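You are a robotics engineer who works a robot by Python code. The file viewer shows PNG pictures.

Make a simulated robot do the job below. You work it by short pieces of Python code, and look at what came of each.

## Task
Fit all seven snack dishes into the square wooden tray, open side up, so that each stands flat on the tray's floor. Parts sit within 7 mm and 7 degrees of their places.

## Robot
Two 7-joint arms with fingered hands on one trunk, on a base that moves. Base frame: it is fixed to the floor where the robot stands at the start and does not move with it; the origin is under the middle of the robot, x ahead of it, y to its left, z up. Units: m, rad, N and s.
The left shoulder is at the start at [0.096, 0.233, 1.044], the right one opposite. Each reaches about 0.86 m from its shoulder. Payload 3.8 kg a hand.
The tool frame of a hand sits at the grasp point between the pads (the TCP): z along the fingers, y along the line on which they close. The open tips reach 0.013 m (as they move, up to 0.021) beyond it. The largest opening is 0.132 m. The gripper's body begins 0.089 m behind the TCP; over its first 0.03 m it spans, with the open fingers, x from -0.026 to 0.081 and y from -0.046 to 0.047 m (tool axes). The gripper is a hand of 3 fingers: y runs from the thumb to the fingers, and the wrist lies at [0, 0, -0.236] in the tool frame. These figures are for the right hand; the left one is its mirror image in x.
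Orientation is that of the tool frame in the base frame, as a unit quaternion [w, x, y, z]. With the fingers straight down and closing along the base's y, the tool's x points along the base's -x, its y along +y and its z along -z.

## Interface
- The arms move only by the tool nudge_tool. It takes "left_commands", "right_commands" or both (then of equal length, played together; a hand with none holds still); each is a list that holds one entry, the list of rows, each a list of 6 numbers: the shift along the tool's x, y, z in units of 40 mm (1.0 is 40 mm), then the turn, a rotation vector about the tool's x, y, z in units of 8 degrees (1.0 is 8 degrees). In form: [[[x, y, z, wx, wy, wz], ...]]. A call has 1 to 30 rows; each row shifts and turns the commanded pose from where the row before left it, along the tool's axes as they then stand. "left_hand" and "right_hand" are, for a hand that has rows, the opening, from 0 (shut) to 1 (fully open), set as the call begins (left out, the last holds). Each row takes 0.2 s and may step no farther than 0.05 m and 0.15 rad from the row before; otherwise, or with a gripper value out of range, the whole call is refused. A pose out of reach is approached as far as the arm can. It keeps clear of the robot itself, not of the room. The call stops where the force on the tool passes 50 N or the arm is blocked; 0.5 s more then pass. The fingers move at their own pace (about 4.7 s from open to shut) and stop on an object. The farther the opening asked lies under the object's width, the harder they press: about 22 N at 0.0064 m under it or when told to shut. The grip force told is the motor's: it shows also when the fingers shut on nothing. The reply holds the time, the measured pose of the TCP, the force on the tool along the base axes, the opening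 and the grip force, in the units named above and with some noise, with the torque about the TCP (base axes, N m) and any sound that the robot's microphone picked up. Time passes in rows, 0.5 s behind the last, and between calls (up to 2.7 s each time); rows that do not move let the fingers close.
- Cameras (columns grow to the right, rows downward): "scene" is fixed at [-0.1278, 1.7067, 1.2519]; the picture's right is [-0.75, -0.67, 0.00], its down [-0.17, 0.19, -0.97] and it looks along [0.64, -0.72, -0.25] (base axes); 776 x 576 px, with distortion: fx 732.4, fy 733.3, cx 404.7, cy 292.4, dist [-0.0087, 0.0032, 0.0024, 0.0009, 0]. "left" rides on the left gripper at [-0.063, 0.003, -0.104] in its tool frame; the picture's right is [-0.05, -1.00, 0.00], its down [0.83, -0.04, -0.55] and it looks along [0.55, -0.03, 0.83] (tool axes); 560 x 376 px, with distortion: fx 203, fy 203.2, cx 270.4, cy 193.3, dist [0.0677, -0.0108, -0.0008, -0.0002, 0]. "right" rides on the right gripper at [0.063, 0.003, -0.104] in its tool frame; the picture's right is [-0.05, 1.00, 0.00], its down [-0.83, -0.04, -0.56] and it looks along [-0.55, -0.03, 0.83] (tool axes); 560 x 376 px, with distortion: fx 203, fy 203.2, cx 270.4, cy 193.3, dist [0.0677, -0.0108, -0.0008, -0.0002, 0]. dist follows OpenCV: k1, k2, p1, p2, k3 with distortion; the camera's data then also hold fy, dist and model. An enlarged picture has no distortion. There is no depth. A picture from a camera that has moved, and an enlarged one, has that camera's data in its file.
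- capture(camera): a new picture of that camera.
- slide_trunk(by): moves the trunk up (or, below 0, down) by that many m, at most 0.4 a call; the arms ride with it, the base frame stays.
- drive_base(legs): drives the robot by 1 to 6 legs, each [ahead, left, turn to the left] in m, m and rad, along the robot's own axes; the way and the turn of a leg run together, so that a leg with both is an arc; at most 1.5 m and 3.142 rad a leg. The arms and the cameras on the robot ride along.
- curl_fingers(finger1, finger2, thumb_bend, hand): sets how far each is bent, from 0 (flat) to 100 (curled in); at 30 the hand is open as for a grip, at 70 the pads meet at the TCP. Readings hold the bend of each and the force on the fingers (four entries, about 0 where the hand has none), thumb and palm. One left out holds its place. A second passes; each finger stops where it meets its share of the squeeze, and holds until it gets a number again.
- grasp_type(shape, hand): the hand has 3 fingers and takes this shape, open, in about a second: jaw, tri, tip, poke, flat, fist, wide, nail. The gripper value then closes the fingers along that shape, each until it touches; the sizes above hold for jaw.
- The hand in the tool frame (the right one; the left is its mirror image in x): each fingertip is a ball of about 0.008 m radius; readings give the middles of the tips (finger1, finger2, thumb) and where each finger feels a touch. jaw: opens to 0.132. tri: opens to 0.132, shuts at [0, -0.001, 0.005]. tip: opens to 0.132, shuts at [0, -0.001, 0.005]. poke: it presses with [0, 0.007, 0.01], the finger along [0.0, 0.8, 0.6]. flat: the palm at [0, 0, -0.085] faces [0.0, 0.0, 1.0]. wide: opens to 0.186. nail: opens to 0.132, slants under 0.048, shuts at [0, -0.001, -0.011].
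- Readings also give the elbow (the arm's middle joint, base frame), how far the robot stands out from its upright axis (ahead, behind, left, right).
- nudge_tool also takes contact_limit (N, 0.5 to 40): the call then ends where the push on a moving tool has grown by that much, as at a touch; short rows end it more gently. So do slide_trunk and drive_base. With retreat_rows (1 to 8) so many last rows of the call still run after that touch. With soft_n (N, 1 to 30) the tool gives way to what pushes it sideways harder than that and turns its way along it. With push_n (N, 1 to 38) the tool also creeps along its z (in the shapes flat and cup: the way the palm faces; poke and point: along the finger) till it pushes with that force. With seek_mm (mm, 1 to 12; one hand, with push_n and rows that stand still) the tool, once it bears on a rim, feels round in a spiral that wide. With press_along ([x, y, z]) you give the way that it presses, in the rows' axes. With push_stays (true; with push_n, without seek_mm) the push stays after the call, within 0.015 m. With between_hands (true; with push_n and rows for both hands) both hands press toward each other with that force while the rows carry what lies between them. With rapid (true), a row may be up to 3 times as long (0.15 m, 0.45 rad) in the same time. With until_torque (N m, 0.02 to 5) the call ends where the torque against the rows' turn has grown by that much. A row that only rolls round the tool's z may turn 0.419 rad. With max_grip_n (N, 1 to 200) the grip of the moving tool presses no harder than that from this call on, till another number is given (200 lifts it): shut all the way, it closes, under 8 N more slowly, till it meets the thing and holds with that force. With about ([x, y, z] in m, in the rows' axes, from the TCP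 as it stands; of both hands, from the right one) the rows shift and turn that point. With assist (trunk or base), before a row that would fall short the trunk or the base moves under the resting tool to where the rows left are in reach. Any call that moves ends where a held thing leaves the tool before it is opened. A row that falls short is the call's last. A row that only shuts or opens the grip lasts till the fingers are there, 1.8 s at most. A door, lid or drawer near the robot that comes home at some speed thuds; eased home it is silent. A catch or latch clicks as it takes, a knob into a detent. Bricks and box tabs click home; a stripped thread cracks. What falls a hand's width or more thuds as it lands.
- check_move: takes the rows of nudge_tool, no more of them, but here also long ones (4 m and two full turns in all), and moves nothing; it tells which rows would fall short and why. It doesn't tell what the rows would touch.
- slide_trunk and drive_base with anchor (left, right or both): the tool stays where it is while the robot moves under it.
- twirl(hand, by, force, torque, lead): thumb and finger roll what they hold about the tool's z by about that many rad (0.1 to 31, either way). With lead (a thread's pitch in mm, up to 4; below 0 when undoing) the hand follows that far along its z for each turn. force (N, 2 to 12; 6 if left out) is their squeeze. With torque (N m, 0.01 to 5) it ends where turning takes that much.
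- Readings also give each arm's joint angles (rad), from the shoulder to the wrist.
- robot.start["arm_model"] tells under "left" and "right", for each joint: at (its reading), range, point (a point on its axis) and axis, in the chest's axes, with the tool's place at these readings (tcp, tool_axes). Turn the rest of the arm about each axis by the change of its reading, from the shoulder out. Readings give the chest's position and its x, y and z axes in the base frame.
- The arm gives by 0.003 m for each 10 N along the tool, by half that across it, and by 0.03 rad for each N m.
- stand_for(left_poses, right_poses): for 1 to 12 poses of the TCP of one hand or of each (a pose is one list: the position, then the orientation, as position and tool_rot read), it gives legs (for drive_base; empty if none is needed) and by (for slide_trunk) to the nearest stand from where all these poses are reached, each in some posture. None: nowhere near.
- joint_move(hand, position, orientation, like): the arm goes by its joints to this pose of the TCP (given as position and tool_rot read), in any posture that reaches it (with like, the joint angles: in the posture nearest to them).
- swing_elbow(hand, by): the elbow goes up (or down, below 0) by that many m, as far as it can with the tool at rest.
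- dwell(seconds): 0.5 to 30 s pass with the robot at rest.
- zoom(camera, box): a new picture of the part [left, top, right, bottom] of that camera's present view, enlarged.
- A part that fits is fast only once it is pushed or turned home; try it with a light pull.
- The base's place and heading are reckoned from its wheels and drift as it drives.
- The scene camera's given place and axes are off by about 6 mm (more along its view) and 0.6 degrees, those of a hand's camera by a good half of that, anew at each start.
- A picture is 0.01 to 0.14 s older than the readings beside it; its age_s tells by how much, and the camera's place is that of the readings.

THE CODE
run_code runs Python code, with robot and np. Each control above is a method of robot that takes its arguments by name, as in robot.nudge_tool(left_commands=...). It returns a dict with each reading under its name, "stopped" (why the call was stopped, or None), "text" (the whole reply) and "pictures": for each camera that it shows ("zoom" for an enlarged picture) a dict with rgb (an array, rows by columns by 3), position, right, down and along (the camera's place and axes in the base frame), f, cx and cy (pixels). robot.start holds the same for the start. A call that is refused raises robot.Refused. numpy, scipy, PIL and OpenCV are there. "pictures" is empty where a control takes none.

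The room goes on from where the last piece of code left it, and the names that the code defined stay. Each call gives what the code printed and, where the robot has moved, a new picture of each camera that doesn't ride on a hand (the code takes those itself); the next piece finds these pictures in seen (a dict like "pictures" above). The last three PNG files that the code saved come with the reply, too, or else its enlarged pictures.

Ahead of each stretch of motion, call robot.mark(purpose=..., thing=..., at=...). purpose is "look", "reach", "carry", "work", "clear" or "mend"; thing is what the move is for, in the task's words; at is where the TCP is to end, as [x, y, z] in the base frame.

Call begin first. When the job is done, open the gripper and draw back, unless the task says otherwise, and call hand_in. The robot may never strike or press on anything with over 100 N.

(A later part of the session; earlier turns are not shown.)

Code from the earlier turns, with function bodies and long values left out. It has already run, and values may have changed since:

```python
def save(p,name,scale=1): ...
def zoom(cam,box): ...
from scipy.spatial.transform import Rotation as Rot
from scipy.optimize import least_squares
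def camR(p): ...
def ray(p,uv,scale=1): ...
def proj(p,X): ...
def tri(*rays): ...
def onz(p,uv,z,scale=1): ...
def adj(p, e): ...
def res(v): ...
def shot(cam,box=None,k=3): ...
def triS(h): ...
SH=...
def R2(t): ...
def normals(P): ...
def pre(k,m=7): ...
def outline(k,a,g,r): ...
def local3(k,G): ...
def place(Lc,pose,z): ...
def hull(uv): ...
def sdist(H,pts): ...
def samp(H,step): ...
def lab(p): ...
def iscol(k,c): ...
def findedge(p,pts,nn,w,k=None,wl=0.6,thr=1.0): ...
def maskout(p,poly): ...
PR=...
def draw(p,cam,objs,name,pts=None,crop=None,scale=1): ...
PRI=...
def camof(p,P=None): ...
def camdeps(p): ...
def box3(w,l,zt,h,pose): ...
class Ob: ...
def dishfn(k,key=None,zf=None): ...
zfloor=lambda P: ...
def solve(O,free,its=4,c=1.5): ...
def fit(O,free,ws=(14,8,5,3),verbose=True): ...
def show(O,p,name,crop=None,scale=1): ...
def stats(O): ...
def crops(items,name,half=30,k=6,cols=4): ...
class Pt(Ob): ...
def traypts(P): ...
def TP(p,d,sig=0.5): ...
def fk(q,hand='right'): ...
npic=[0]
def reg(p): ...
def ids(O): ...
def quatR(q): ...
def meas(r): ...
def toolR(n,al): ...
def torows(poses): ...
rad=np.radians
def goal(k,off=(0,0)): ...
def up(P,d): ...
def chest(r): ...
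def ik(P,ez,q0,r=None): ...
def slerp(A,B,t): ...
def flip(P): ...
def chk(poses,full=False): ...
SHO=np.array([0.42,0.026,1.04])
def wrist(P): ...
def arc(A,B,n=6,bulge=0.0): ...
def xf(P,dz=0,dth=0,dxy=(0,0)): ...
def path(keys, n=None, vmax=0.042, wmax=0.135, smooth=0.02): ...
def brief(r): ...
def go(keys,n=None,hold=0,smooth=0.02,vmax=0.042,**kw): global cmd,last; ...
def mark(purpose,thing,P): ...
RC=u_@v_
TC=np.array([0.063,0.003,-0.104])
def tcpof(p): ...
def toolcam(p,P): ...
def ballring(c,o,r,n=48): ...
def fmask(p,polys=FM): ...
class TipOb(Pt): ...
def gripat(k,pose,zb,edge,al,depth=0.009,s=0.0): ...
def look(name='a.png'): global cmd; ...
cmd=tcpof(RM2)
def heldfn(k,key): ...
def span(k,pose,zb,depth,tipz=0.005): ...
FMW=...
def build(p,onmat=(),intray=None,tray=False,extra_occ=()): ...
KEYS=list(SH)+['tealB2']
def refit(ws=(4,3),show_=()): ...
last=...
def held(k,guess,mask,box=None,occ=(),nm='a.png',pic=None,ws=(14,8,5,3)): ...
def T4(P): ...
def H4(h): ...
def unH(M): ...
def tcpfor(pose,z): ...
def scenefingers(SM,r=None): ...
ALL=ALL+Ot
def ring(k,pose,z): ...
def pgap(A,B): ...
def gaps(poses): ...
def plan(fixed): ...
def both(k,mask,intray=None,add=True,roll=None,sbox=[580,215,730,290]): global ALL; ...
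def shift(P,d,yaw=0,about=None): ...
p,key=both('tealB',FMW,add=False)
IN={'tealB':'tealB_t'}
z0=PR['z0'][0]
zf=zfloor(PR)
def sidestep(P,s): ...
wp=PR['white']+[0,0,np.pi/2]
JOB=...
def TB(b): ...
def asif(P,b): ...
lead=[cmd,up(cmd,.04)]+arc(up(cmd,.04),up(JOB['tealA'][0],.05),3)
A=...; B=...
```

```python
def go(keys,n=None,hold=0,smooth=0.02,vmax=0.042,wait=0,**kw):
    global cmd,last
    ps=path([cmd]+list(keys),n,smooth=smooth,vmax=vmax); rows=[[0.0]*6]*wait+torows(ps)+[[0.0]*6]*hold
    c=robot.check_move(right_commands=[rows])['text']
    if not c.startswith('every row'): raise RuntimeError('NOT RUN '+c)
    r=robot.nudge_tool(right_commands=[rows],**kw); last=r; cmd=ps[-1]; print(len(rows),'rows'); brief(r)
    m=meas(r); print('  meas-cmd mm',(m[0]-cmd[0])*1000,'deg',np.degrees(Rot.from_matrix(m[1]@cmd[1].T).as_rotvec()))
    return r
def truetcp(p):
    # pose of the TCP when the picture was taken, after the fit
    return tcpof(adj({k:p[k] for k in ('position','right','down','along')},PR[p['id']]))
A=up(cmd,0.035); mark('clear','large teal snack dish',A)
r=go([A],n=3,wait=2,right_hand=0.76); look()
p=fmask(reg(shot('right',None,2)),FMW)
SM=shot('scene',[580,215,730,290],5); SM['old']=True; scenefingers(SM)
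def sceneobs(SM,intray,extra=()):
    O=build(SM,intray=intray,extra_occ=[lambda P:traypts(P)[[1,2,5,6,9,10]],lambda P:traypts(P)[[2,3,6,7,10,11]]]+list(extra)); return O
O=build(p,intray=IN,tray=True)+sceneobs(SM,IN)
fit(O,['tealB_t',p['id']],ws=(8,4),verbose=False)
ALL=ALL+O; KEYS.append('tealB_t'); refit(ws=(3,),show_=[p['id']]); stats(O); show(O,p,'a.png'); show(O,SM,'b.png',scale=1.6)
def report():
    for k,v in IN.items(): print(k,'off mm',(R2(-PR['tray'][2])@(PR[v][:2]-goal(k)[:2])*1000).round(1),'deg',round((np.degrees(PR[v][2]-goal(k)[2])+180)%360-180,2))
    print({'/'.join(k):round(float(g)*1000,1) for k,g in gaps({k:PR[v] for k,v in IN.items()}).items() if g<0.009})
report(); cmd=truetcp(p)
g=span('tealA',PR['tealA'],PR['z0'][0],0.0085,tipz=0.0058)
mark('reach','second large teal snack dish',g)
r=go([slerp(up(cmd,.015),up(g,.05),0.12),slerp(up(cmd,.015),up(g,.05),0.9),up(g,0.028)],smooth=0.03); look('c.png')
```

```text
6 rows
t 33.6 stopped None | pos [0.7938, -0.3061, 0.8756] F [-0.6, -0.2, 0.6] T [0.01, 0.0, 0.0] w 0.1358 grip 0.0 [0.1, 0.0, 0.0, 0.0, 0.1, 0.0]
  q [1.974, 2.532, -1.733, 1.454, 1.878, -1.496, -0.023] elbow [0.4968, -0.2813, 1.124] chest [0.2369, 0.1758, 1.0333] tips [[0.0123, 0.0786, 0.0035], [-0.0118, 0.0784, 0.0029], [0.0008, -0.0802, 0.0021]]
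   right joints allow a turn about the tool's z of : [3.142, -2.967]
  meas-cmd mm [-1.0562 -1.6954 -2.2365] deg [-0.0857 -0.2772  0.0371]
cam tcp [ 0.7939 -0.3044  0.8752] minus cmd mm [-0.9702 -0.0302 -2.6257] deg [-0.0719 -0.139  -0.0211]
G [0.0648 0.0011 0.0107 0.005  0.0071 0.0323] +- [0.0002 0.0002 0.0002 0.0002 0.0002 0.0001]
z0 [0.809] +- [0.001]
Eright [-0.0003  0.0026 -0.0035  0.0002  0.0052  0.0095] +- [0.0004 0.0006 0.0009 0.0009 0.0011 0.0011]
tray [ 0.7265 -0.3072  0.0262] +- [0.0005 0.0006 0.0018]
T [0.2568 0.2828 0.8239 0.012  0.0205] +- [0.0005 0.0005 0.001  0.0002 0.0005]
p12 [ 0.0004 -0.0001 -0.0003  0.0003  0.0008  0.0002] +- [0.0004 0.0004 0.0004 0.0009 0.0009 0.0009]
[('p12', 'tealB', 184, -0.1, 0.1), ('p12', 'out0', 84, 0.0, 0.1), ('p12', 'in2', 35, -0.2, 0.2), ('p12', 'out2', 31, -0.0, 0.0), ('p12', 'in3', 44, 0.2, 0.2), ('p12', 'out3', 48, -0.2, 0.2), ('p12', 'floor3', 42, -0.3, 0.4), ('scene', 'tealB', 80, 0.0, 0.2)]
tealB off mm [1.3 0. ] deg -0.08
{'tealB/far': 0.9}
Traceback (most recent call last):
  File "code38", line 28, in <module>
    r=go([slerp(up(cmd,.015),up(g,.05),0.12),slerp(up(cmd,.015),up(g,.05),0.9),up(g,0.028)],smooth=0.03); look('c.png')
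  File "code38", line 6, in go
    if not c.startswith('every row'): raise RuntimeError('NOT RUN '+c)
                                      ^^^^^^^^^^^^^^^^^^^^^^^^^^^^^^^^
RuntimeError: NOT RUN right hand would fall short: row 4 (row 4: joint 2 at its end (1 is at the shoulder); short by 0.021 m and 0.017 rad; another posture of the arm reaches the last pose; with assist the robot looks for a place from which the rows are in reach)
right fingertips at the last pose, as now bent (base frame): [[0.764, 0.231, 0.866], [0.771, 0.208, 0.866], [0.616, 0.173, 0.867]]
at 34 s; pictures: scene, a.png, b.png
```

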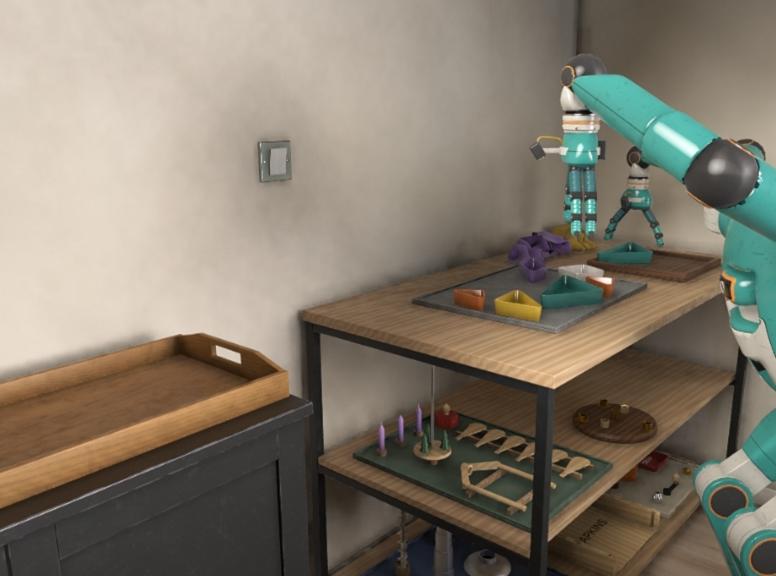

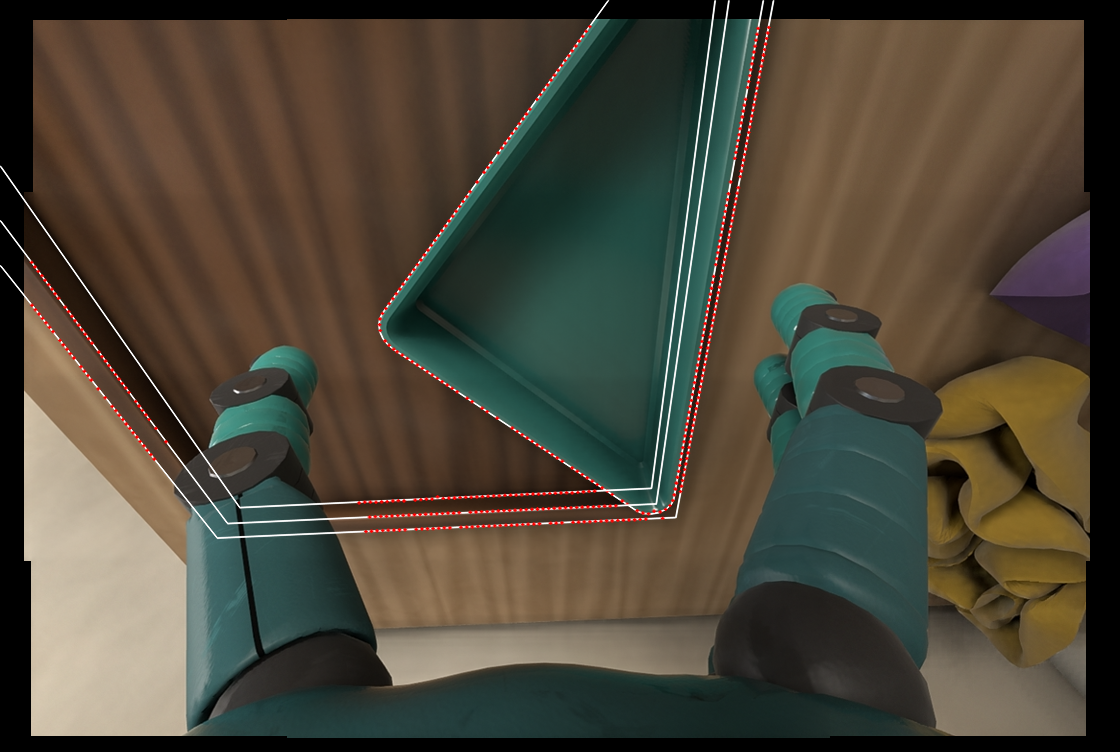

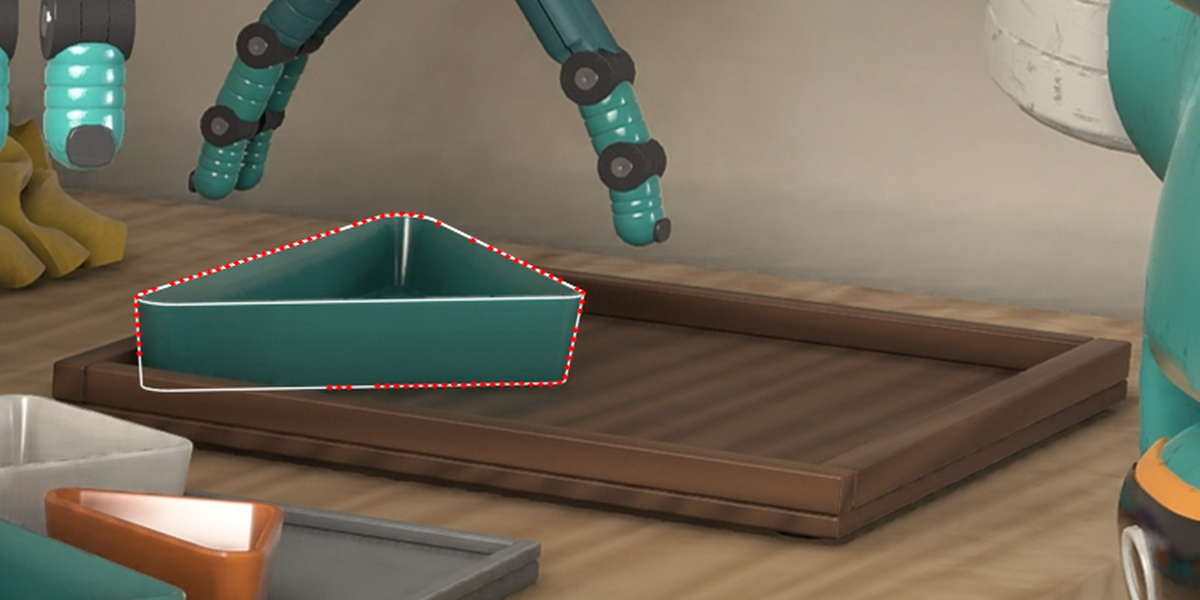

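```python
def route(A,B,end=(),start=()):
    # as straight as the joints allow
    for c in (0,0.25,0.5,0.75,1.0):
        ar=arc(A,B,6); ks=list(start)+[(slerp(A,B,(i+1)/6)[0]*(1-c)+ar[i][0]*c,ar[i][1]) for i in range(5)]+list(end)
        if chk(path([cmd]+ks)).startswith('every'): print('curve',c); return ks
    raise RuntimeError('no route '+chk(path([cmd]+ks)))
mark('reach','second large teal snack dish',g)
r=go(route(up(cmd,.01),up(g,.045),[up(g,0.028)]),smooth=0.03); look('c.png')
MAT={k:k for k in SH if k!='tealB'}
def matlook(mask,nm='a.png',ks=None):
    global ALL,cmd
    p=fmask(reg(shot('right',None,2)),mask)
    O=build(p,MAT); fit(O,[p['id']],ws=(8,4),verbose=False); ALL=ALL+O
    refit(ws=(3,),show_=[p['id']]+list(ks or [])); stats(O); show(O,p,nm); cmd=truetcp(p); return p
p=matlook(FMW,ks=['tealA'])
g=span('tealA',PR['tealA'],PR['z0'][0],0.0085,tipz=0.0058); print(g[0]-cmd[0])
```

```text
curve 0
16 rows
t 35.0 stopped None | pos [0.7809, -0.2239, 0.8855] F [-0.4, 0.1, 0.2] T [-0.02, 0.0, -0.02] w 0.1358 grip 0.0 [0.0, 0.0, 0.0, 0.0, 0.0, 0.0]
  q [1.827, 2.559, -1.597, 1.747, 1.939, -1.429, 0.188] elbow [0.488, -0.2729, 1.1553] chest [0.2372, 0.1771, 1.0324] tips [[0.0123, 0.0786, 0.0035], [-0.0118, 0.0784, 0.0029], [0.0008, -0.0802, 0.0021]]
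   right hand out of reach, approached as far as the arm can : row 4 (row 4: joint 2 at its end (1 is at the shoulder); short by 0.01 m and 0.017 rad)
   right joints allow a turn about the tool's z of : [2.793, -3.142]
  meas-cmd mm [  89.2587 -421.2066   18.8229] deg [ -0.0924   0.0682 -13.4466]
cam tcp [ 0.7805 -0.2247  0.8844] minus cmd mm [  88.8238 -421.9698   17.7619] deg [  0.0453   0.0805 -13.4472]
G [0.0648 0.0011 0.0107 0.005  0.0071 0.0324] +- [0.0002 0.0002 0.0002 0.0002 0.0002 0.0001]
z0 [0.809] +- [0.0009]
Eright [-0.0003  0.0026 -0.0035  0.0002  0.0052  0.0095] +- [0.0004 0.0006 0.0009 0.0009 0.0011 0.0011]
tray [ 0.7265 -0.3072  0.0262] +- [0.0005 0.0006 0.0018]
T [0.2568 0.2828 0.8239 0.012  0.0204] +- [0.0005 0.0005 0.001  0.0002 0.0005]
p13 [0. 0. 0. 0. 0. 0.] +- [0.0005 0.0005 0.0005 0.001  0.001  0.001 ]
tealA [0.7096 0.2029 0.2997] +- [0.0004 0.0004 0.0019]
[]
[-0.0888  0.422  -0.0458]
at 35 s; pictures: scene, c.png, a.png
```

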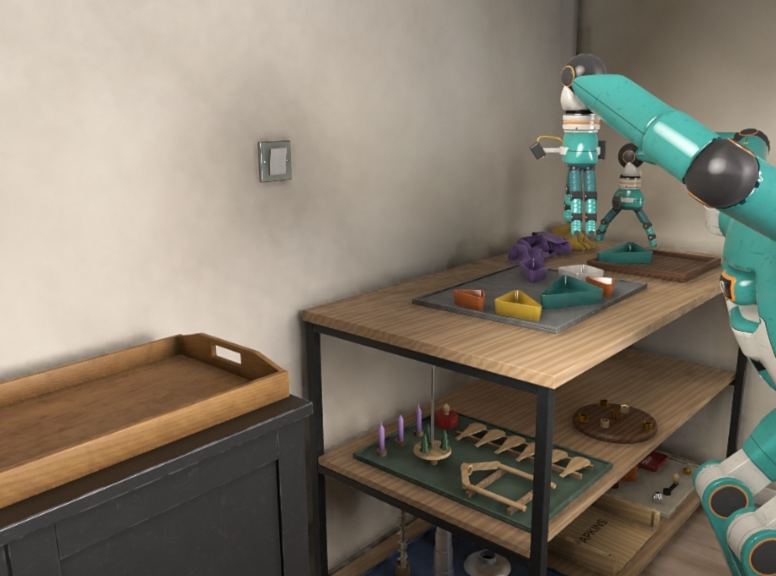

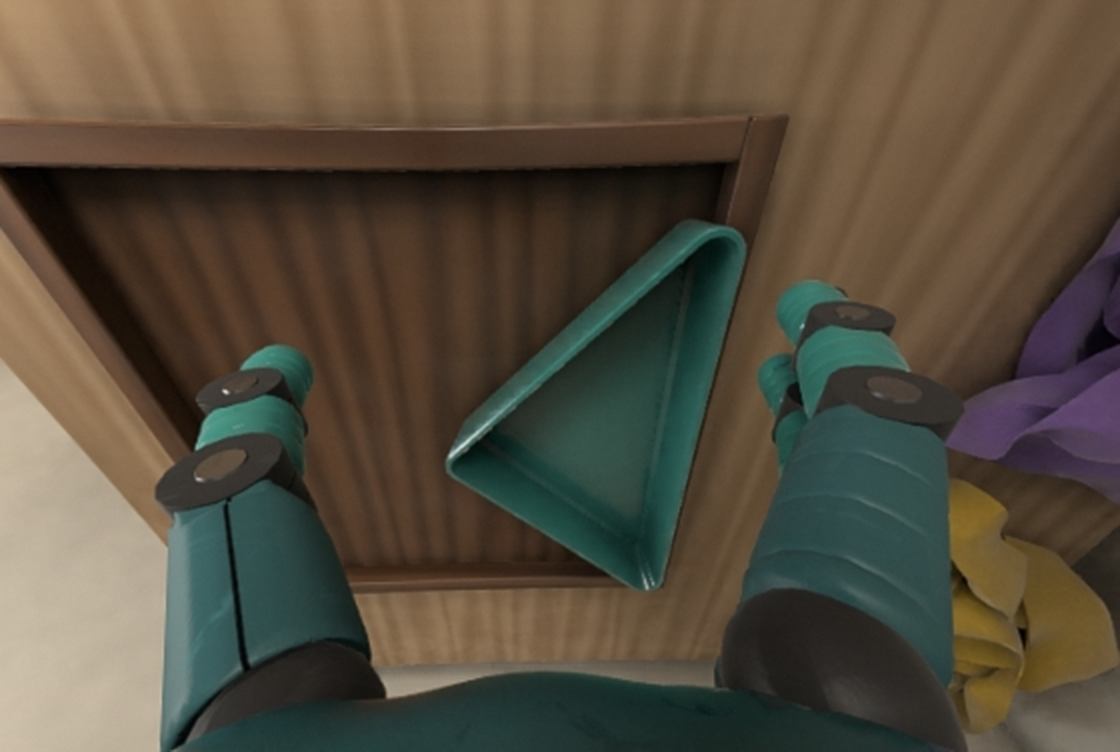

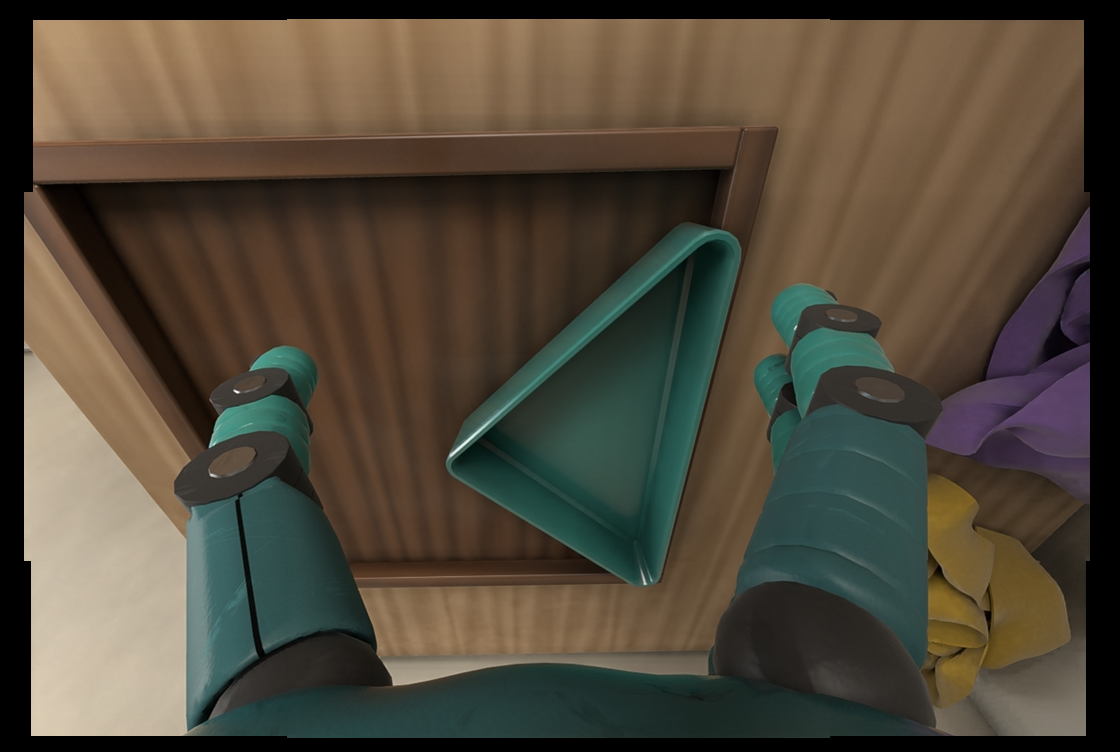

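```python
O=build(p,intray=IN,tray=True); fit(O,[p['id']],ws=(6,4),verbose=False); ALL=ALL+O
refit(ws=(4,3),show_=[p['id']]); stats(O); show(O,p,'b.png'); report(); cmd=truetcp(p)
def simq(poses,q=None):
    q=np.array(last['right_joint angles'] if q is None else q); ch,ca=chest(last); Q=[q]
    for A,B in zip(poses[:-1],poses[1:]):
        m=max(2,int(np.linalg.norm(A[0]-B[0])/0.015+np.linalg.norm(Rot.from_matrix(A[1].T@B[1]).as_rotvec())/0.1))
        for t in np.linspace(0,1,m+1)[1:]:
            P=slerp(A,B,t); pp,R,pts,ax=fk(q)
            e=np.r_[ca.T@(P[0]-ch)-pp,Rot.from_matrix(ca.T@P[1]@R.T).as_rotvec()]
            q=q+np.linalg.pinv(np.r_[np.cross(ax,pp-pts).T,ax.T])@e
        Q.append(q)
    return np.array(Q)
def route(A,B,end=(),start=(),q2max=2.45):
    for c,bl in ((0,0),(0.33,0),(0.66,0),(1,0),(1,0.04),(1,0.08)):
        ar=arc(A,B,6,bl); ks=list(start)+[(slerp(A,B,(i+1)/6)[0]*(1-c)+ar[i][0]*c,ar[i][1]) for i in range(5)]+list(end)
        ps=path([cmd]+ks); Q=simq(ps)
        if Q[1:-1,1].max()<=max(q2max,Q[0,1],Q[-1,1])+0.003 and chk(ps).startswith('every'): print('curve',c,bl,'q min',Q.min(0).round(2),'max',Q.max(0).round(2)); return ks
    raise RuntimeError('no route '+chk(ps)+str(Q.round(2)))
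mark('reach','second large teal snack dish',g)
r=go(route(cmd,up(g,.045),[up(g,0.028)]),smooth=0.03); look('c.png')
p=matlook(FMW,ks=['tealA'])
g=span('tealA',PR['tealA'],PR['z0'][0],0.0085,tipz=0.0058); print(g[0]-cmd[0])
```

```text
G [0.0648 0.0011 0.0108 0.0049 0.0071 0.0324] +- [0.0002 0.0002 0.0002 0.0002 0.0002 0.0001]
z0 [0.8091] +- [0.0009]
Eright [-0.0002  0.0024 -0.0038 -0.0002  0.0056  0.0092] +- [0.0004 0.0006 0.0009 0.0008 0.001  0.0011]
tray [ 0.7265 -0.3077  0.0261] +- [0.0005 0.0005 0.0016]
T [0.2569 0.283  0.824  0.012  0.0205] +- [0.0004 0.0004 0.001  0.0002 0.0005]
p13 [ 0.0001 -0.0011 -0.0002  0.0005  0.     -0.    ] +- [0.0003 0.0003 0.0003 0.0008 0.0009 0.0008]
[('p13', 'tealB', 148, -0.0, 0.1), ('p13', 'in0', 9, -0.6, 0.6), ('p13', 'out0', 20, -0.3, 0.3), ('p13', 'floor0', 9, -0.7, 0.7), ('p13', 'in1', 113, 0.1, 0.1), ('p13', 'in2', 40, -0.4, 0.4), ('p13', 'out2', 45, 0.2, 0.2), ('p13', 'floor2', 4, -0.4, 0.4), ('p13', 'in3', 40, 0.7, 0.7), ('p13', 'out3', 42, -0.1, 0.2), ('p13', 'floor3', 29, -0.3, 0.3)]
tealB off mm [1.3 0.2] deg -0.05
{'tealB/far': 1.1}
curve 0 0 q min [ 1.81  1.63 -1.6   1.75  1.8  -1.56  0.19] max [ 1.87  2.56 -1.12  2.28  1.94 -1.41  1.44]
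14 rows
t 38.3 stopped None | pos [0.6877, 0.1973, 0.8659] F [-0.9, -0.6, 0.1] T [-0.02, -0.02, 0.02] w 0.1358 grip 0.0 [0.1, 0.1, 0.0, 0.1, 0.0, 0.1]
  q [1.848, 1.625, -1.105, 2.232, 1.808, -1.566, 1.449] elbow [0.7132, -0.1004, 1.0981] chest [0.2372, 0.1772, 1.032] tips [[0.0123, 0.0786, 0.0035], [-0.0118, 0.0784, 0.0029], [0.0008, -0.0802, 0.0021]]
   right joints allow a turn about the tool's z of : [1.571, -4.363]
  meas-cmd mm [-3.9447  0.0004 -0.7809] deg [0.1118 0.3447 0.2323]
cam tcp [0.6884 0.1967 0.8657] minus cmd mm [-3.2941 -0.6036 -0.9518] deg [-0.0377  0.4122  0.1531]
G [0.0648 0.0011 0.0108 0.005  0.0071 0.0323] +- [0.0002 0.0002 0.0001 0.0002 0.0002 0.0001]
z0 [0.8094] +- [0.001]
Eright [-0.0005  0.0025 -0.0041 -0.0002  0.0058  0.0093] +- [0.0004 0.0006 0.0009 0.0007 0.001  0.001 ]
tray [ 0.7264 -0.3076  0.0261] +- [0.0005 0.0005 0.0015]
T [0.2568 0.2828 0.8244 0.012  0.0205] +- [0.0004 0.0004 0.001  0.0002 0.0005]
p14 [-0.0007  0.     -0.0007 -0.0001 -0.0004  0.0002] +- [0.0003 0.0003 0.0003 0.0008 0.0009 0.0009]
tealA [0.7098 0.2027 0.2999] +- [0.0004 0.0004 0.0016]
[('p14', 'tealA', 181, -0.1, 0.1), ('p14', 'orangeA', 49, -0.2, 0.3), ('p14', 'white', 47, 0.1, 0.2)]
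[ 0.0042  0.0003 -0.0273]
at 38 s; pictures: scene, b.png, c.png, a.png
```

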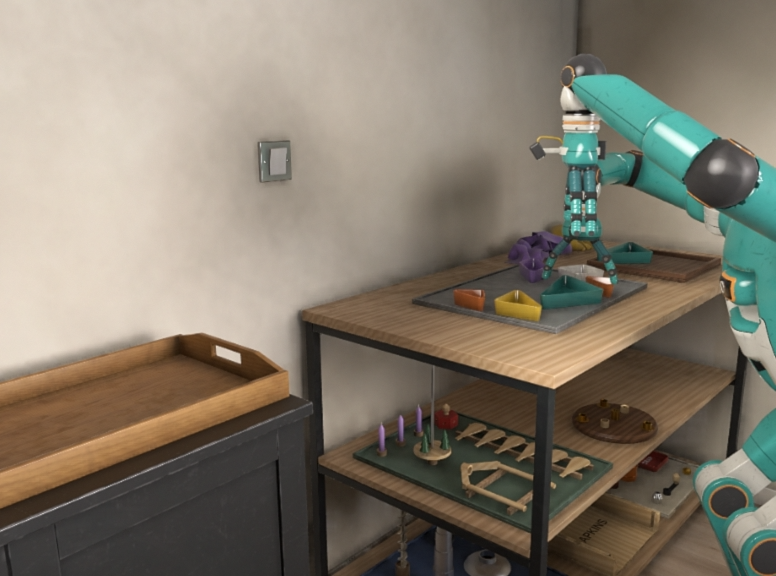

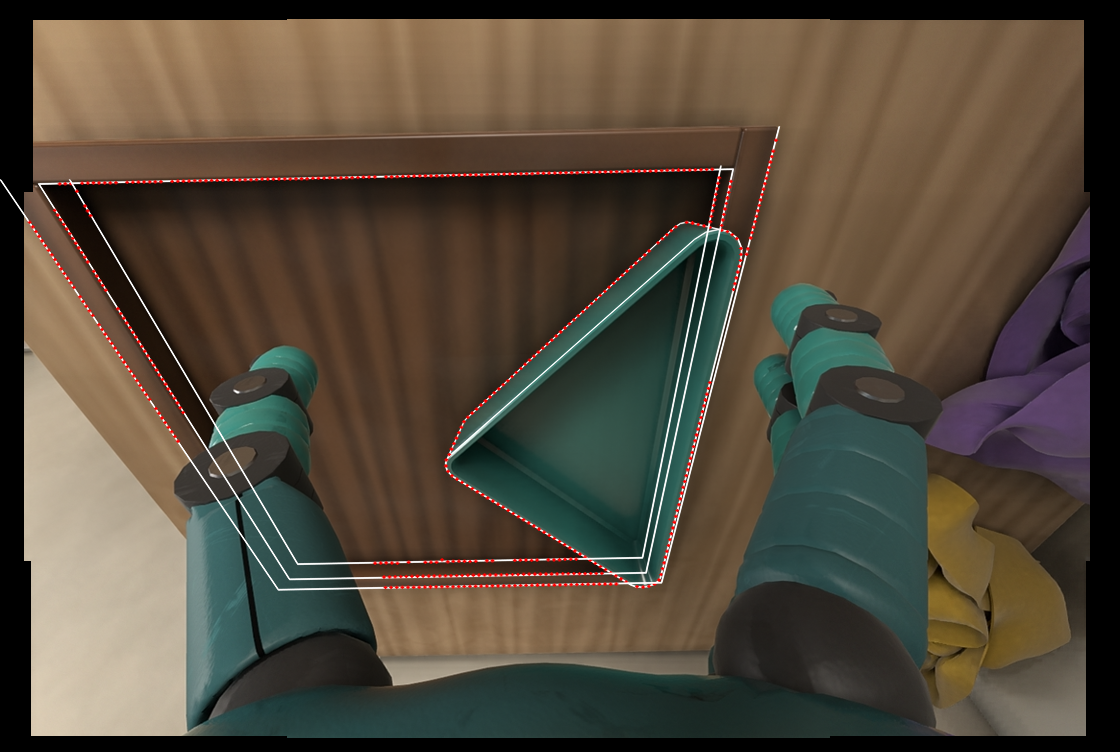

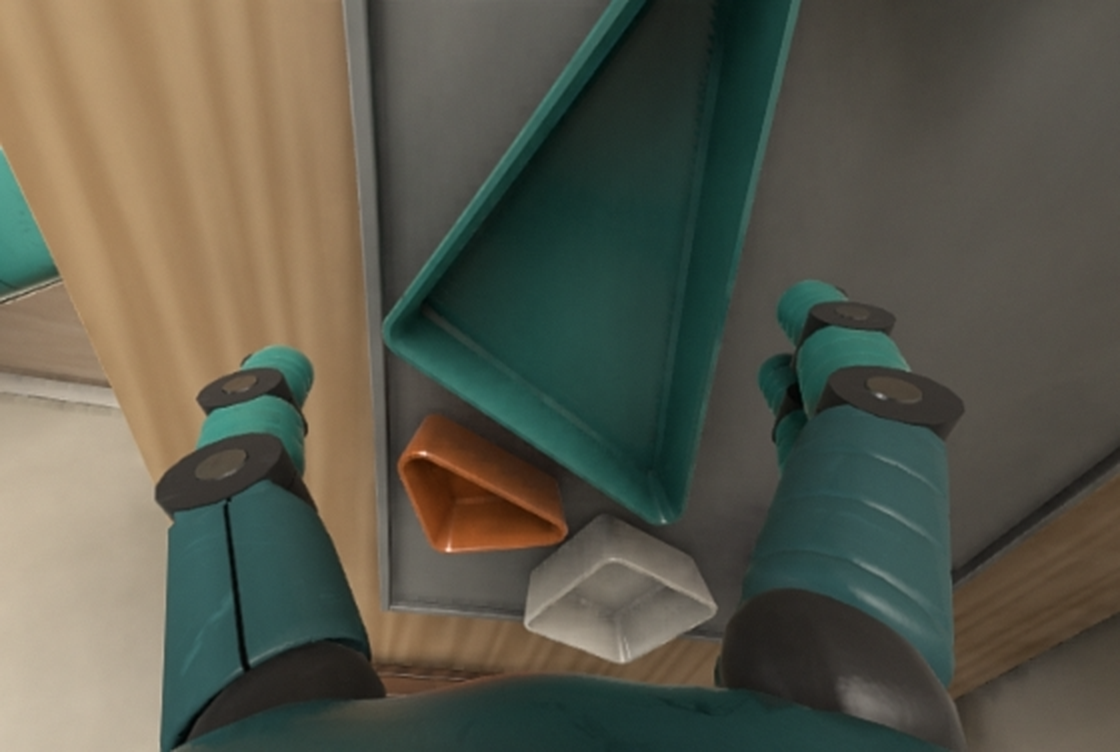

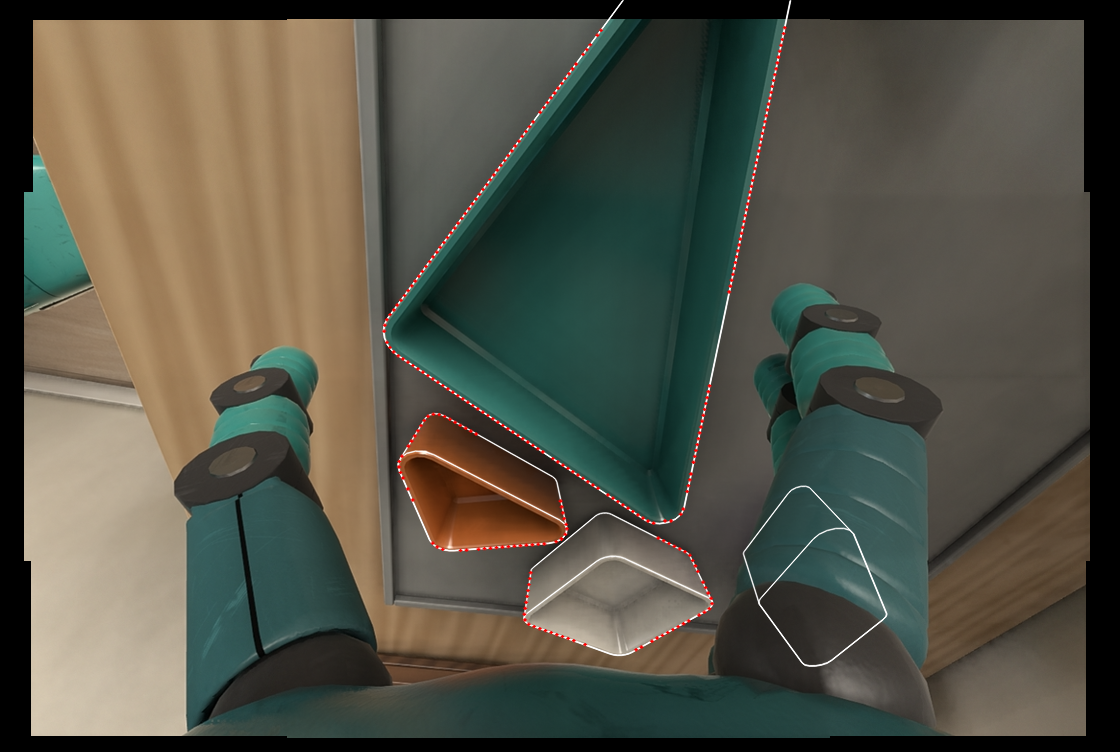

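```python
def shut(n=2,**kw):
    global last
    r=robot.nudge_tool(right_commands=[[[0.0]*6]*n],right_hand=0.0,**kw); last=r; brief(r); return r
g=sidestep(span('tealA',PR['tealA'],PR['z0'][0],0.009,tipz=0.0058),-0.0008)
mark('reach','second large teal snack dish',g)
r=go([up(g,0.014),g],n=4,smooth=0.004); look('b.png')
p,o,key=held('tealA',np.r_[PR['tealA'],PR['z0'][0],0,0],FMW,[150,0,430,330])
INH=np.linalg.inv(T4(tcpof(p)))@H4(PR[key]); apex=INH@[-0.0804,0,0.0323,1]; print('apex in tool',apex)
if r['stopped'] is None and abs(apex[0])<0.002:
    shut(); look('b.png')
    p,o,key=held('tealA',unH(T4(cmd)@INH),FMW,[150,0,430,330])
    INH=np.linalg.inv(T4(tcpof(p)))@H4(PR[key]); print('apex in tool',INH@[-0.0804,0,0.0323,1])
```

```text
4 rows
t 39.5 stopped None | pos [0.6931, 0.199, 0.8383] F [-0.3, -0.8, 0.6] T [-0.01, 0.01, 0.01] w 0.1358 grip 0.1 [0.0, 0.0, 0.0, 0.0, 0.1, 0.0]
  q [1.791, 1.611, -1.131, 2.236, 1.73, -1.513, 1.447] elbow [0.7141, -0.0989, 1.0866] chest [0.2373, 0.1772, 1.0319] tips [[0.0123, 0.0786, 0.0035], [-0.0118, 0.0784, 0.0029], [0.0008, -0.0802, 0.0021]]
   right joints allow a turn about the tool's z of : [1.571, -4.363]
  meas-cmd mm [ 1.0933  2.581  -0.2081] deg [-0.0196 -0.4128  0.06  ]
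cam tcp [0.6939 0.1984 0.8384] minus cmd mm [ 1.8804  1.9617 -0.1522] deg [ 0.0534 -0.3983  0.2026]
held tealA xy [0.7103 0.2029] yaw 17.16 z 0.8089 tilt [0.01 0.04] sd [0.0001 0.0002 0.0019 0.0001 0.0065 0.0074] rim above tcp mm 2.8
[('p15', 'held', 195, -0.0, 0.1)]
apex in tool [-0.0003 -0.0633 -0.0033  1.    ]
t 41.2 stopped None | pos [0.6931, 0.1989, 0.8382] F [-0.5, 0.4, -0.4] T [0.03, -0.07, 0.0] w 0.117 grip 22.0 [11.8, 11.0, 0.0, 0.0, 23.7, 0.1]
  q [1.791, 1.611, -1.131, 2.236, 1.73, -1.513, 1.447] elbow [0.7141, -0.0989, 1.0866] chest [0.2373, 0.1772, 1.0319] tips [[0.0121, 0.0662, 0.006], [-0.0116, 0.0651, 0.0054], [0.0002, -0.0682, 0.0041]]
   left_mean force : [-0.04, 0.03, -0.01]
   right_mean force : [-0.4, 0.21, -0.01]
   right_touch : [[0.0117, 0.0613, 0.0001], [-0.011, 0.0603, 0.001], [-0.0002, -0.0621, -0.0029]]
   right joints allow a turn about the tool's z of : [1.571, -4.363]
cam tcp [0.6939 0.1982 0.8383] minus cmd mm [ 0.03   -0.2286 -0.0945] deg [-0.0091  0.0141 -0.0417]
held tealA xy [0.7106 0.2029] yaw 17.08 z 0.809 tilt [0.04 0.  ] sd [0.0001 0.0002 0.002  0.0001 0.0068 0.0077] rim above tcp mm 3.1
[('p16', 'held', 190, -0.0, 0.0)]
apex in tool [-0.0001 -0.063  -0.0034  1.    ]
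at 41 s; pictures: scene, b.png, a.png
```

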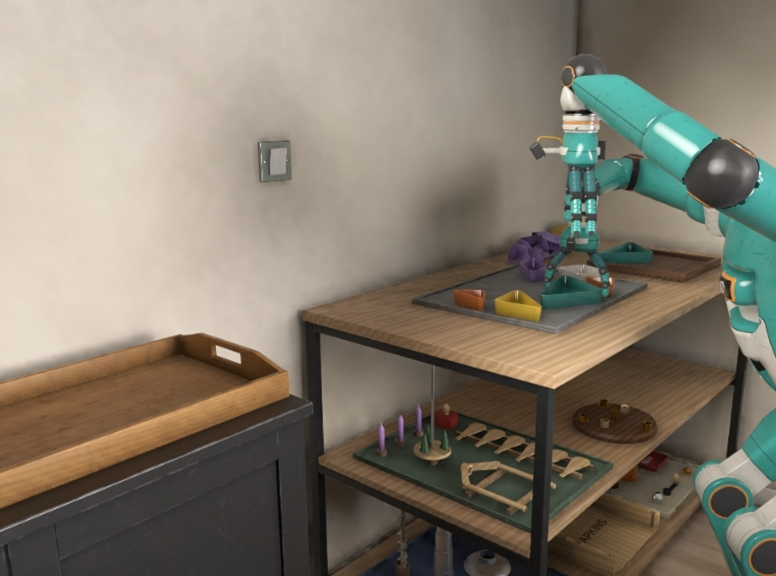

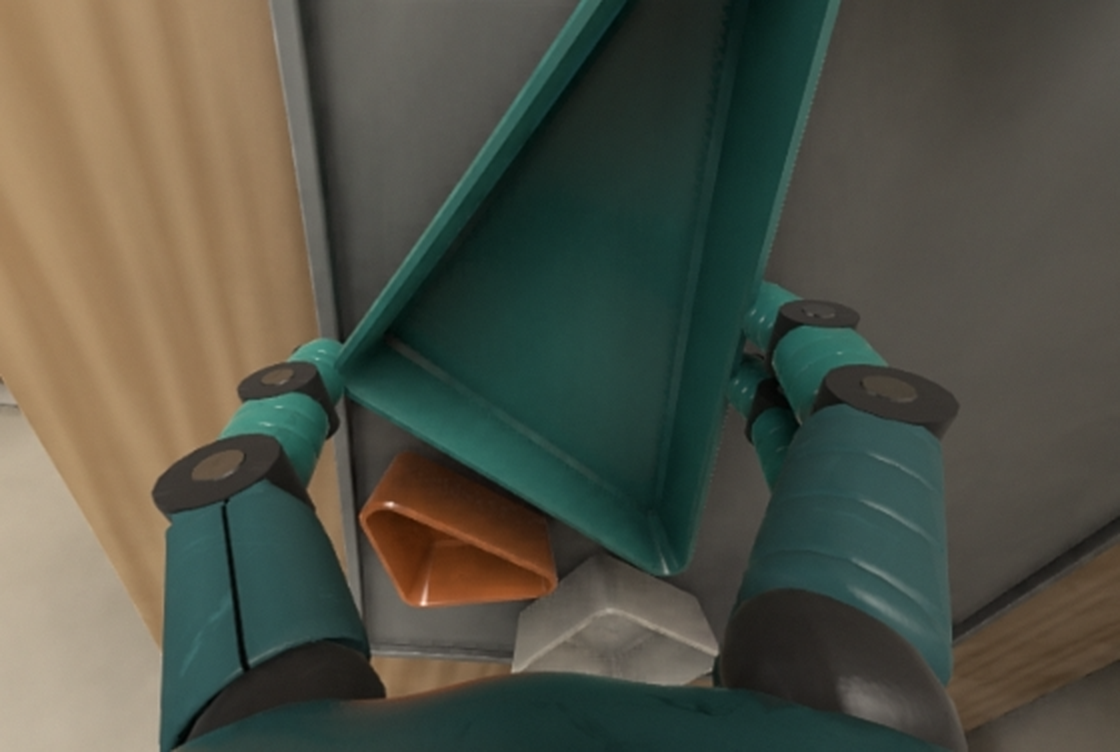

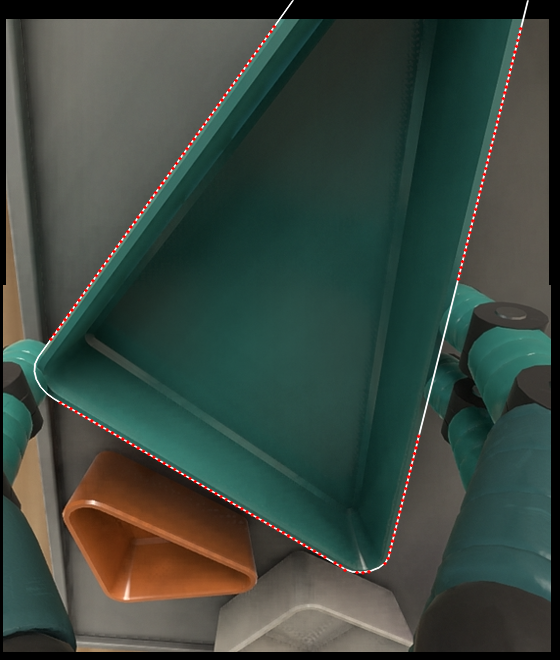

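```python
def Jac(q,ca):
    pp,R,pts,ax=fk(q); return np.r_[ca@np.cross(ax,pp-pts).T,ca@ax.T]
def plus(P,d): return P[0]+d[:3],Rot.from_rotvec(d[3:]).as_matrix()@P[1]
def minus(A,B): return np.r_[A[0]-B[0],Rot.from_matrix(A[1]@B[1].T).as_rotvec()]
def mkmove(ps,q0):
    Q=simq(ps,q0); ca=chest(last)[1]; return dict(P0=ps[0],P1=ps[-1],dQ=np.diff(Q[1:] if False else Q,axis=0),J0=Jac(Q[0],ca),J1=Jac(Q[-1],ca),q1=Q[-1],err=None)
def settle(P,q):
    for _ in range(2): q=simq([P,P],q)[-1]
    return q
def predict(m,e,b):
    C0=plus(m['P0'],-m['J0']@e); M=T4(C0)@np.linalg.inv(T4(m['P0']))@T4(m['P1'])
    for d in m['dQ']: e=np.clip(e-d,-b,b)
    return minus(plus((M[:3,3],M[:3,:3]),m['J1']@e),m['P1']),e
def PP(x,y,z,n,al=0): return np.array([x,y,z]),toolR(n,rad(al))
nan=np.nan
hist=[(lambda c:[PP(0.9039,0.2521,0.8862,0.0639,13)],21,[-1,-1.6,.8,.156,-.082,-.172]),
(lambda c:[PP(0.9033,0.2512,0.8351,0.0643,12)],5,[.9,.8,-.6,-.12,.33,.05]),
(lambda c:[up(c,.025)],3,[-1.4,0,-1.2,.11,-.12,.0]),
(lambda c:[up(c,-.012)],3,[.7,-.8,1.5,-.05,.11,-.03]),
(lambda c:[up(c,-.0075)],2,[-.3,-.3,-.7,-.08,.18,-.23]),
(lambda c:[PP(0.8441,0.2474,0.8593,0.0643)],7,[0,-.3,1.3,-.08,-.42,0]),
(lambda c:[PP(0.8437,0.2469,0.8391,0.0582)],4,[-.85,.3,-.3,.19,.06,-.05]),
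(lambda c:[up(c,.018)],3,[.5,-.6,.6,-.02,.05,0]),
(lambda c:[up(c,.042)]+arc(up(c,.042),PP(.796,-.304,.899,.0297),6)[:-1]+[PP(.796,-.304,.876,.0297)],19,[-1.2,.8,.3,-.25,.16,.16]),
(lambda c:[PP(.7952,-.305,.863,.0284),PP(.7952,-.305,.846,.0284)],7,[1.4,.3,nan,-.05,-.39,.3]),
(lambda c:[shift(c,[-.002,0,0],rad(-.3)),shift(c,[-.002,0,-.0055],rad(-.3))],4,[-.5,-.6,nan,.07,.15,-.3]),
(lambda c:[shift(c,[.0013,.001,-.0003],rad(.15))],3,[-.5,0,nan,0,.06,-.11]),
(lambda c:[up(c,.035)],4,[-.5,-.4,-1.8,-.07,-.18,0]),
(lambda c:[PP(.7805,-.2247,.8844,.065)],4,[nan]*6),
(lambda c:[slerp(c,PP(.6917,.1973,.8837,.2997),5/6),PP(.6917,.1973,.8667,.2997)],14,[-3.9,-.4,-.9,.02,.38,.18]),
(lambda c:[PP(.692,.1964,.8525,.2999),PP(.692,.1964,.8385,.2999)],4,[1.4,2.0,-.15,.02,-.4,.14])]
LOG=[];c=PP(0.5448,0.2827,1.0475,np.pi/2+0.6805);q=np.array(robot.start['right_joint angles'])
for f,n,er in hist:
    er=np.array(er)*np.r_[[1e-3]*3,[rad(1)]*3]; m=mkmove(path([c]+f(c),n,smooth=0.004),settle(c,q)); m['err']=er; LOG.append(m); q=m['q1']; c=plus(m['P1'],np.nan_to_num(er))
print(q.round(2),last['right_joint angles'])
SG=np.r_[[6e-4]*3,[rad(.07)]*3]
def runlog(b):
    e=np.zeros(7);R=[]
    for m in LOG:
        d,e=predict(m,e,np.abs(b)); R.append(np.nan_to_num((m['err']-d)/SG) if m['err'] is not None else np.zeros(6))
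    return np.array(R),e
b0=np.array([.001,.001,.0015,.0015,.003,.003,.003])
print('none',np.sqrt((runlog(b0*0)[0]**2).mean(0)))
s=least_squares(lambda b:np.r_[runlog(b)[0].ravel(),(b-b0)/0.002],b0,x_scale=1e-3,loss='soft_l1'); BL=np.abs(s.x)
R_,EST=runlog(BL); print(BL,np.sqrt((R_**2).mean(0))); print((R_*SG*np.r_[[1000]*3,[57.3]*3]).round(2))
```

```text
[ 1.56  1.57 -0.86  2.23  1.71 -1.6   1.46] [1.791, 1.611, -1.131, 2.236, 1.73, -1.513, 1.447]
none [2.1507 1.3097 1.4119 1.5078 3.3837 2.1371]
[0.0005 0.     0.0003 0.0008 0.0017 0.0011 0.0004] [1.6294 1.4206 1.4241 1.3502 3.1552 2.3705]
[[-0.38 -1.7   0.86  0.14 -0.21 -0.26]
 [ 0.44  0.81 -1.05 -0.16  0.35  0.14]
 [-1.41 -0.23 -0.52  0.11 -0.04 -0.03]
 [ 0.68 -0.52  0.83 -0.04  0.05  0.02]
 [-0.26 -0.34 -0.71 -0.09  0.17 -0.21]
 [ 0.01  0.02  1.75 -0.   -0.43 -0.02]
 [-0.93  0.11 -0.58  0.15  0.08 -0.05]
 [ 0.12 -0.68  1.24 -0.01  0.24 -0.02]
 [-0.55  1.01  0.01 -0.16 -0.03  0.13]
 [ 1.16  0.54  0.   -0.08 -0.34  0.35]
 [-0.52 -0.82  0.    0.02  0.15 -0.28]
 [-0.18 -0.42  0.   -0.04 -0.   -0.15]
 [-1.08 -0.13 -1.78  0.03 -0.04 -0.02]
 [ 0.    0.    0.    0.    0.    0.  ]
 [-2.81 -0.18  0.06  0.1   0.26  0.06]
 [ 0.73  2.23 -0.53  0.09 -0.35  0.24]]
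at 41 s; pictures: none, as the robot has not moved
```

```python
PR['B2']=np.zeros(3);PRI['B2']=(np.zeros(3),np.array([.004,.004,.01])); STAND=[1]
def base_shift(q,b):
    q=dict(q); Rb=Rot.from_rotvec([0,0,b[2]]).as_matrix(); c=np.array([0.22,0.13,0])
    q['position']=Rb@(q['position']-c)+c+[b[0],b[1],0]
    for k in ('right','down','along'): q[k]=Rb@q[k]
    return q
def camof(p,P=None):
    P=P or PR
    q={k:p[k] for k in ('position','right','down','along','f','cx','cy')}
    e=P['E'+p['cam']]
    if 'id' in p: e=e+P[p['id']]
    q=adj(q,e)
    if p.get('old'): q=base_shift(q,P['B'])
    if p.get('new'): q=base_shift(q,P['B2'])
    return q
def camdeps(p): return ['E'+p['cam']]+([p['id']] if 'id' in p else [])+(['B'] if p.get('old') else [])+(['B2'] if p.get('new') else [])
def reg(p):
    npic[0]+=1; p['id']='p%d'%npic[0]; PR[p['id']]=np.zeros(6); PRI[p['id']]=(np.zeros(6),np.array([.0005]*3+[.0008]*3)); p['new']=STAND[0]==2; return p
def tcpof(p):
    q={k:p[k] for k in ('position','right','down','along')}
    if 'id' in p: q=adj(q,PR[p['id']])
    if p.get('new'): q=base_shift(q,PR['B2'])
    R=camR(q)@RC.T; return q['position']-R@TC,R
truetcp=tcpof
def look(name='a.png'):
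    global cmd
    p=robot.capture(camera='right')['pictures']['right']; p['new']=STAND[0]==2; save(p,name,2); m=tcpof(p)
    print('cam tcp',m[0],'minus cmd mm',(m[0]-cmd[0])*1000,'deg',np.degrees(Rot.from_matrix(m[1]@cmd[1].T).as_rotvec())); cmd=m; return p
KEYS.append('B2'); MAT.pop('tealA')
pl=tcpfor(goal('tealA'),zfloor(PR))
mark('carry','second large teal snack dish',pl)
r=go([up(cmd,0.06)],n=5); look()
p,o,key=held('tealA',unH(T4(cmd)@INH),FMW,[150,0,430,330])
ok=r['stopped'] is None and abs(PR[key][3]+PR['G'][5]-cmd[0][2]-0.003)<0.001
if ok:
    b=np.array(last['robot x, y, heading']); tg=np.array([0.235,0.268,0.25]); th=tg[2]-b[2]
    leg=R2(-th/2)@R2(-b[2])@(tg[:2]-b[:2])*(th/2)/np.sin(th/2); print(leg,th)
    r=robot.drive_base(legs=[[float(leg[0]),float(leg[1]),float(th)]]); last=r; brief(r); print(r['robot x, y, heading']); STAND[0]=2
    look('b.png')
```

```text
5 rows
t 42.7 stopped None | pos [0.6975, 0.1992, 0.8992] F [0.9, -0.2, -3.4] T [0.0, 0.05, -0.01] w 0.1169 grip 22.3 [12.2, 11.6, 0.1, 0.0, 23.6, 0.0]
  q [1.89, 1.621, -1.047, 2.183, 1.861, -1.649, 1.428] elbow [0.7172, -0.1003, 1.1034] chest [0.2374, 0.1772, 1.0319] tips [[0.0121, 0.0662, 0.006], [-0.0116, 0.0651, 0.0054], [0.0002, -0.0682, 0.0041]]
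   right_touch : [[0.0134, 0.061, -0.0005], [-0.012, 0.0603, 0.0015], [0.0001, -0.0626, -0.0023]]
   right joints allow a turn about the tool's z of : [1.571, -4.363]
  meas-cmd mm [3.5829 1.048  0.9385] deg [-0.0639 -0.0286  0.0591]
cam tcp [0.6966 0.1999 0.8982] minus cmd mm [ 2.6832  1.7393 -0.0843] deg [ 0.0842 -0.0179 -0.0465]
held tealA xy [0.7132 0.2048] yaw 17.03 z 0.8688 tilt [0.5  0.11] sd [0.0001 0.0002 0.002  0.0001 0.007  0.0083] rim above tcp mm 3.0
[('p17', 'held', 179, -0.0, 0.1)]
[0.0877 0.0922] -0.43200000000000005
t 44.7 stopped None | pos [0.7096, 0.1091, 0.8992] F [0.3, 0.3, -2.9] T [0.02, 0.01, -0.01] w 0.1169 grip 22.3 [12.2, 11.5, 0.1, 0.0, 23.6, 0.0]
  q [1.89, 1.62, -1.049, 2.182, 1.861, -1.649, 1.428] elbow [0.6014, -0.1703, 1.1037] chest [0.2831, 0.2793, 1.033] tips [[0.0121, 0.0662, 0.006], [-0.0116, 0.0651, 0.0054], [0.0002, -0.0682, 0.0041]]
   right_touch : [[0.0116, 0.0611, 0.0], [-0.0112, 0.061, 0.0012], [0.0006, -0.062, -0.0027]]
[0.2342, 0.2648, 0.253]
cam tcp [0.7091 0.1087 0.8978] minus cmd mm [ 12.5425 -91.1471  -0.333 ] deg [ -0.1579   0.098  -24.5121]
at 45 s; pictures: scene, a.png, b.png
```

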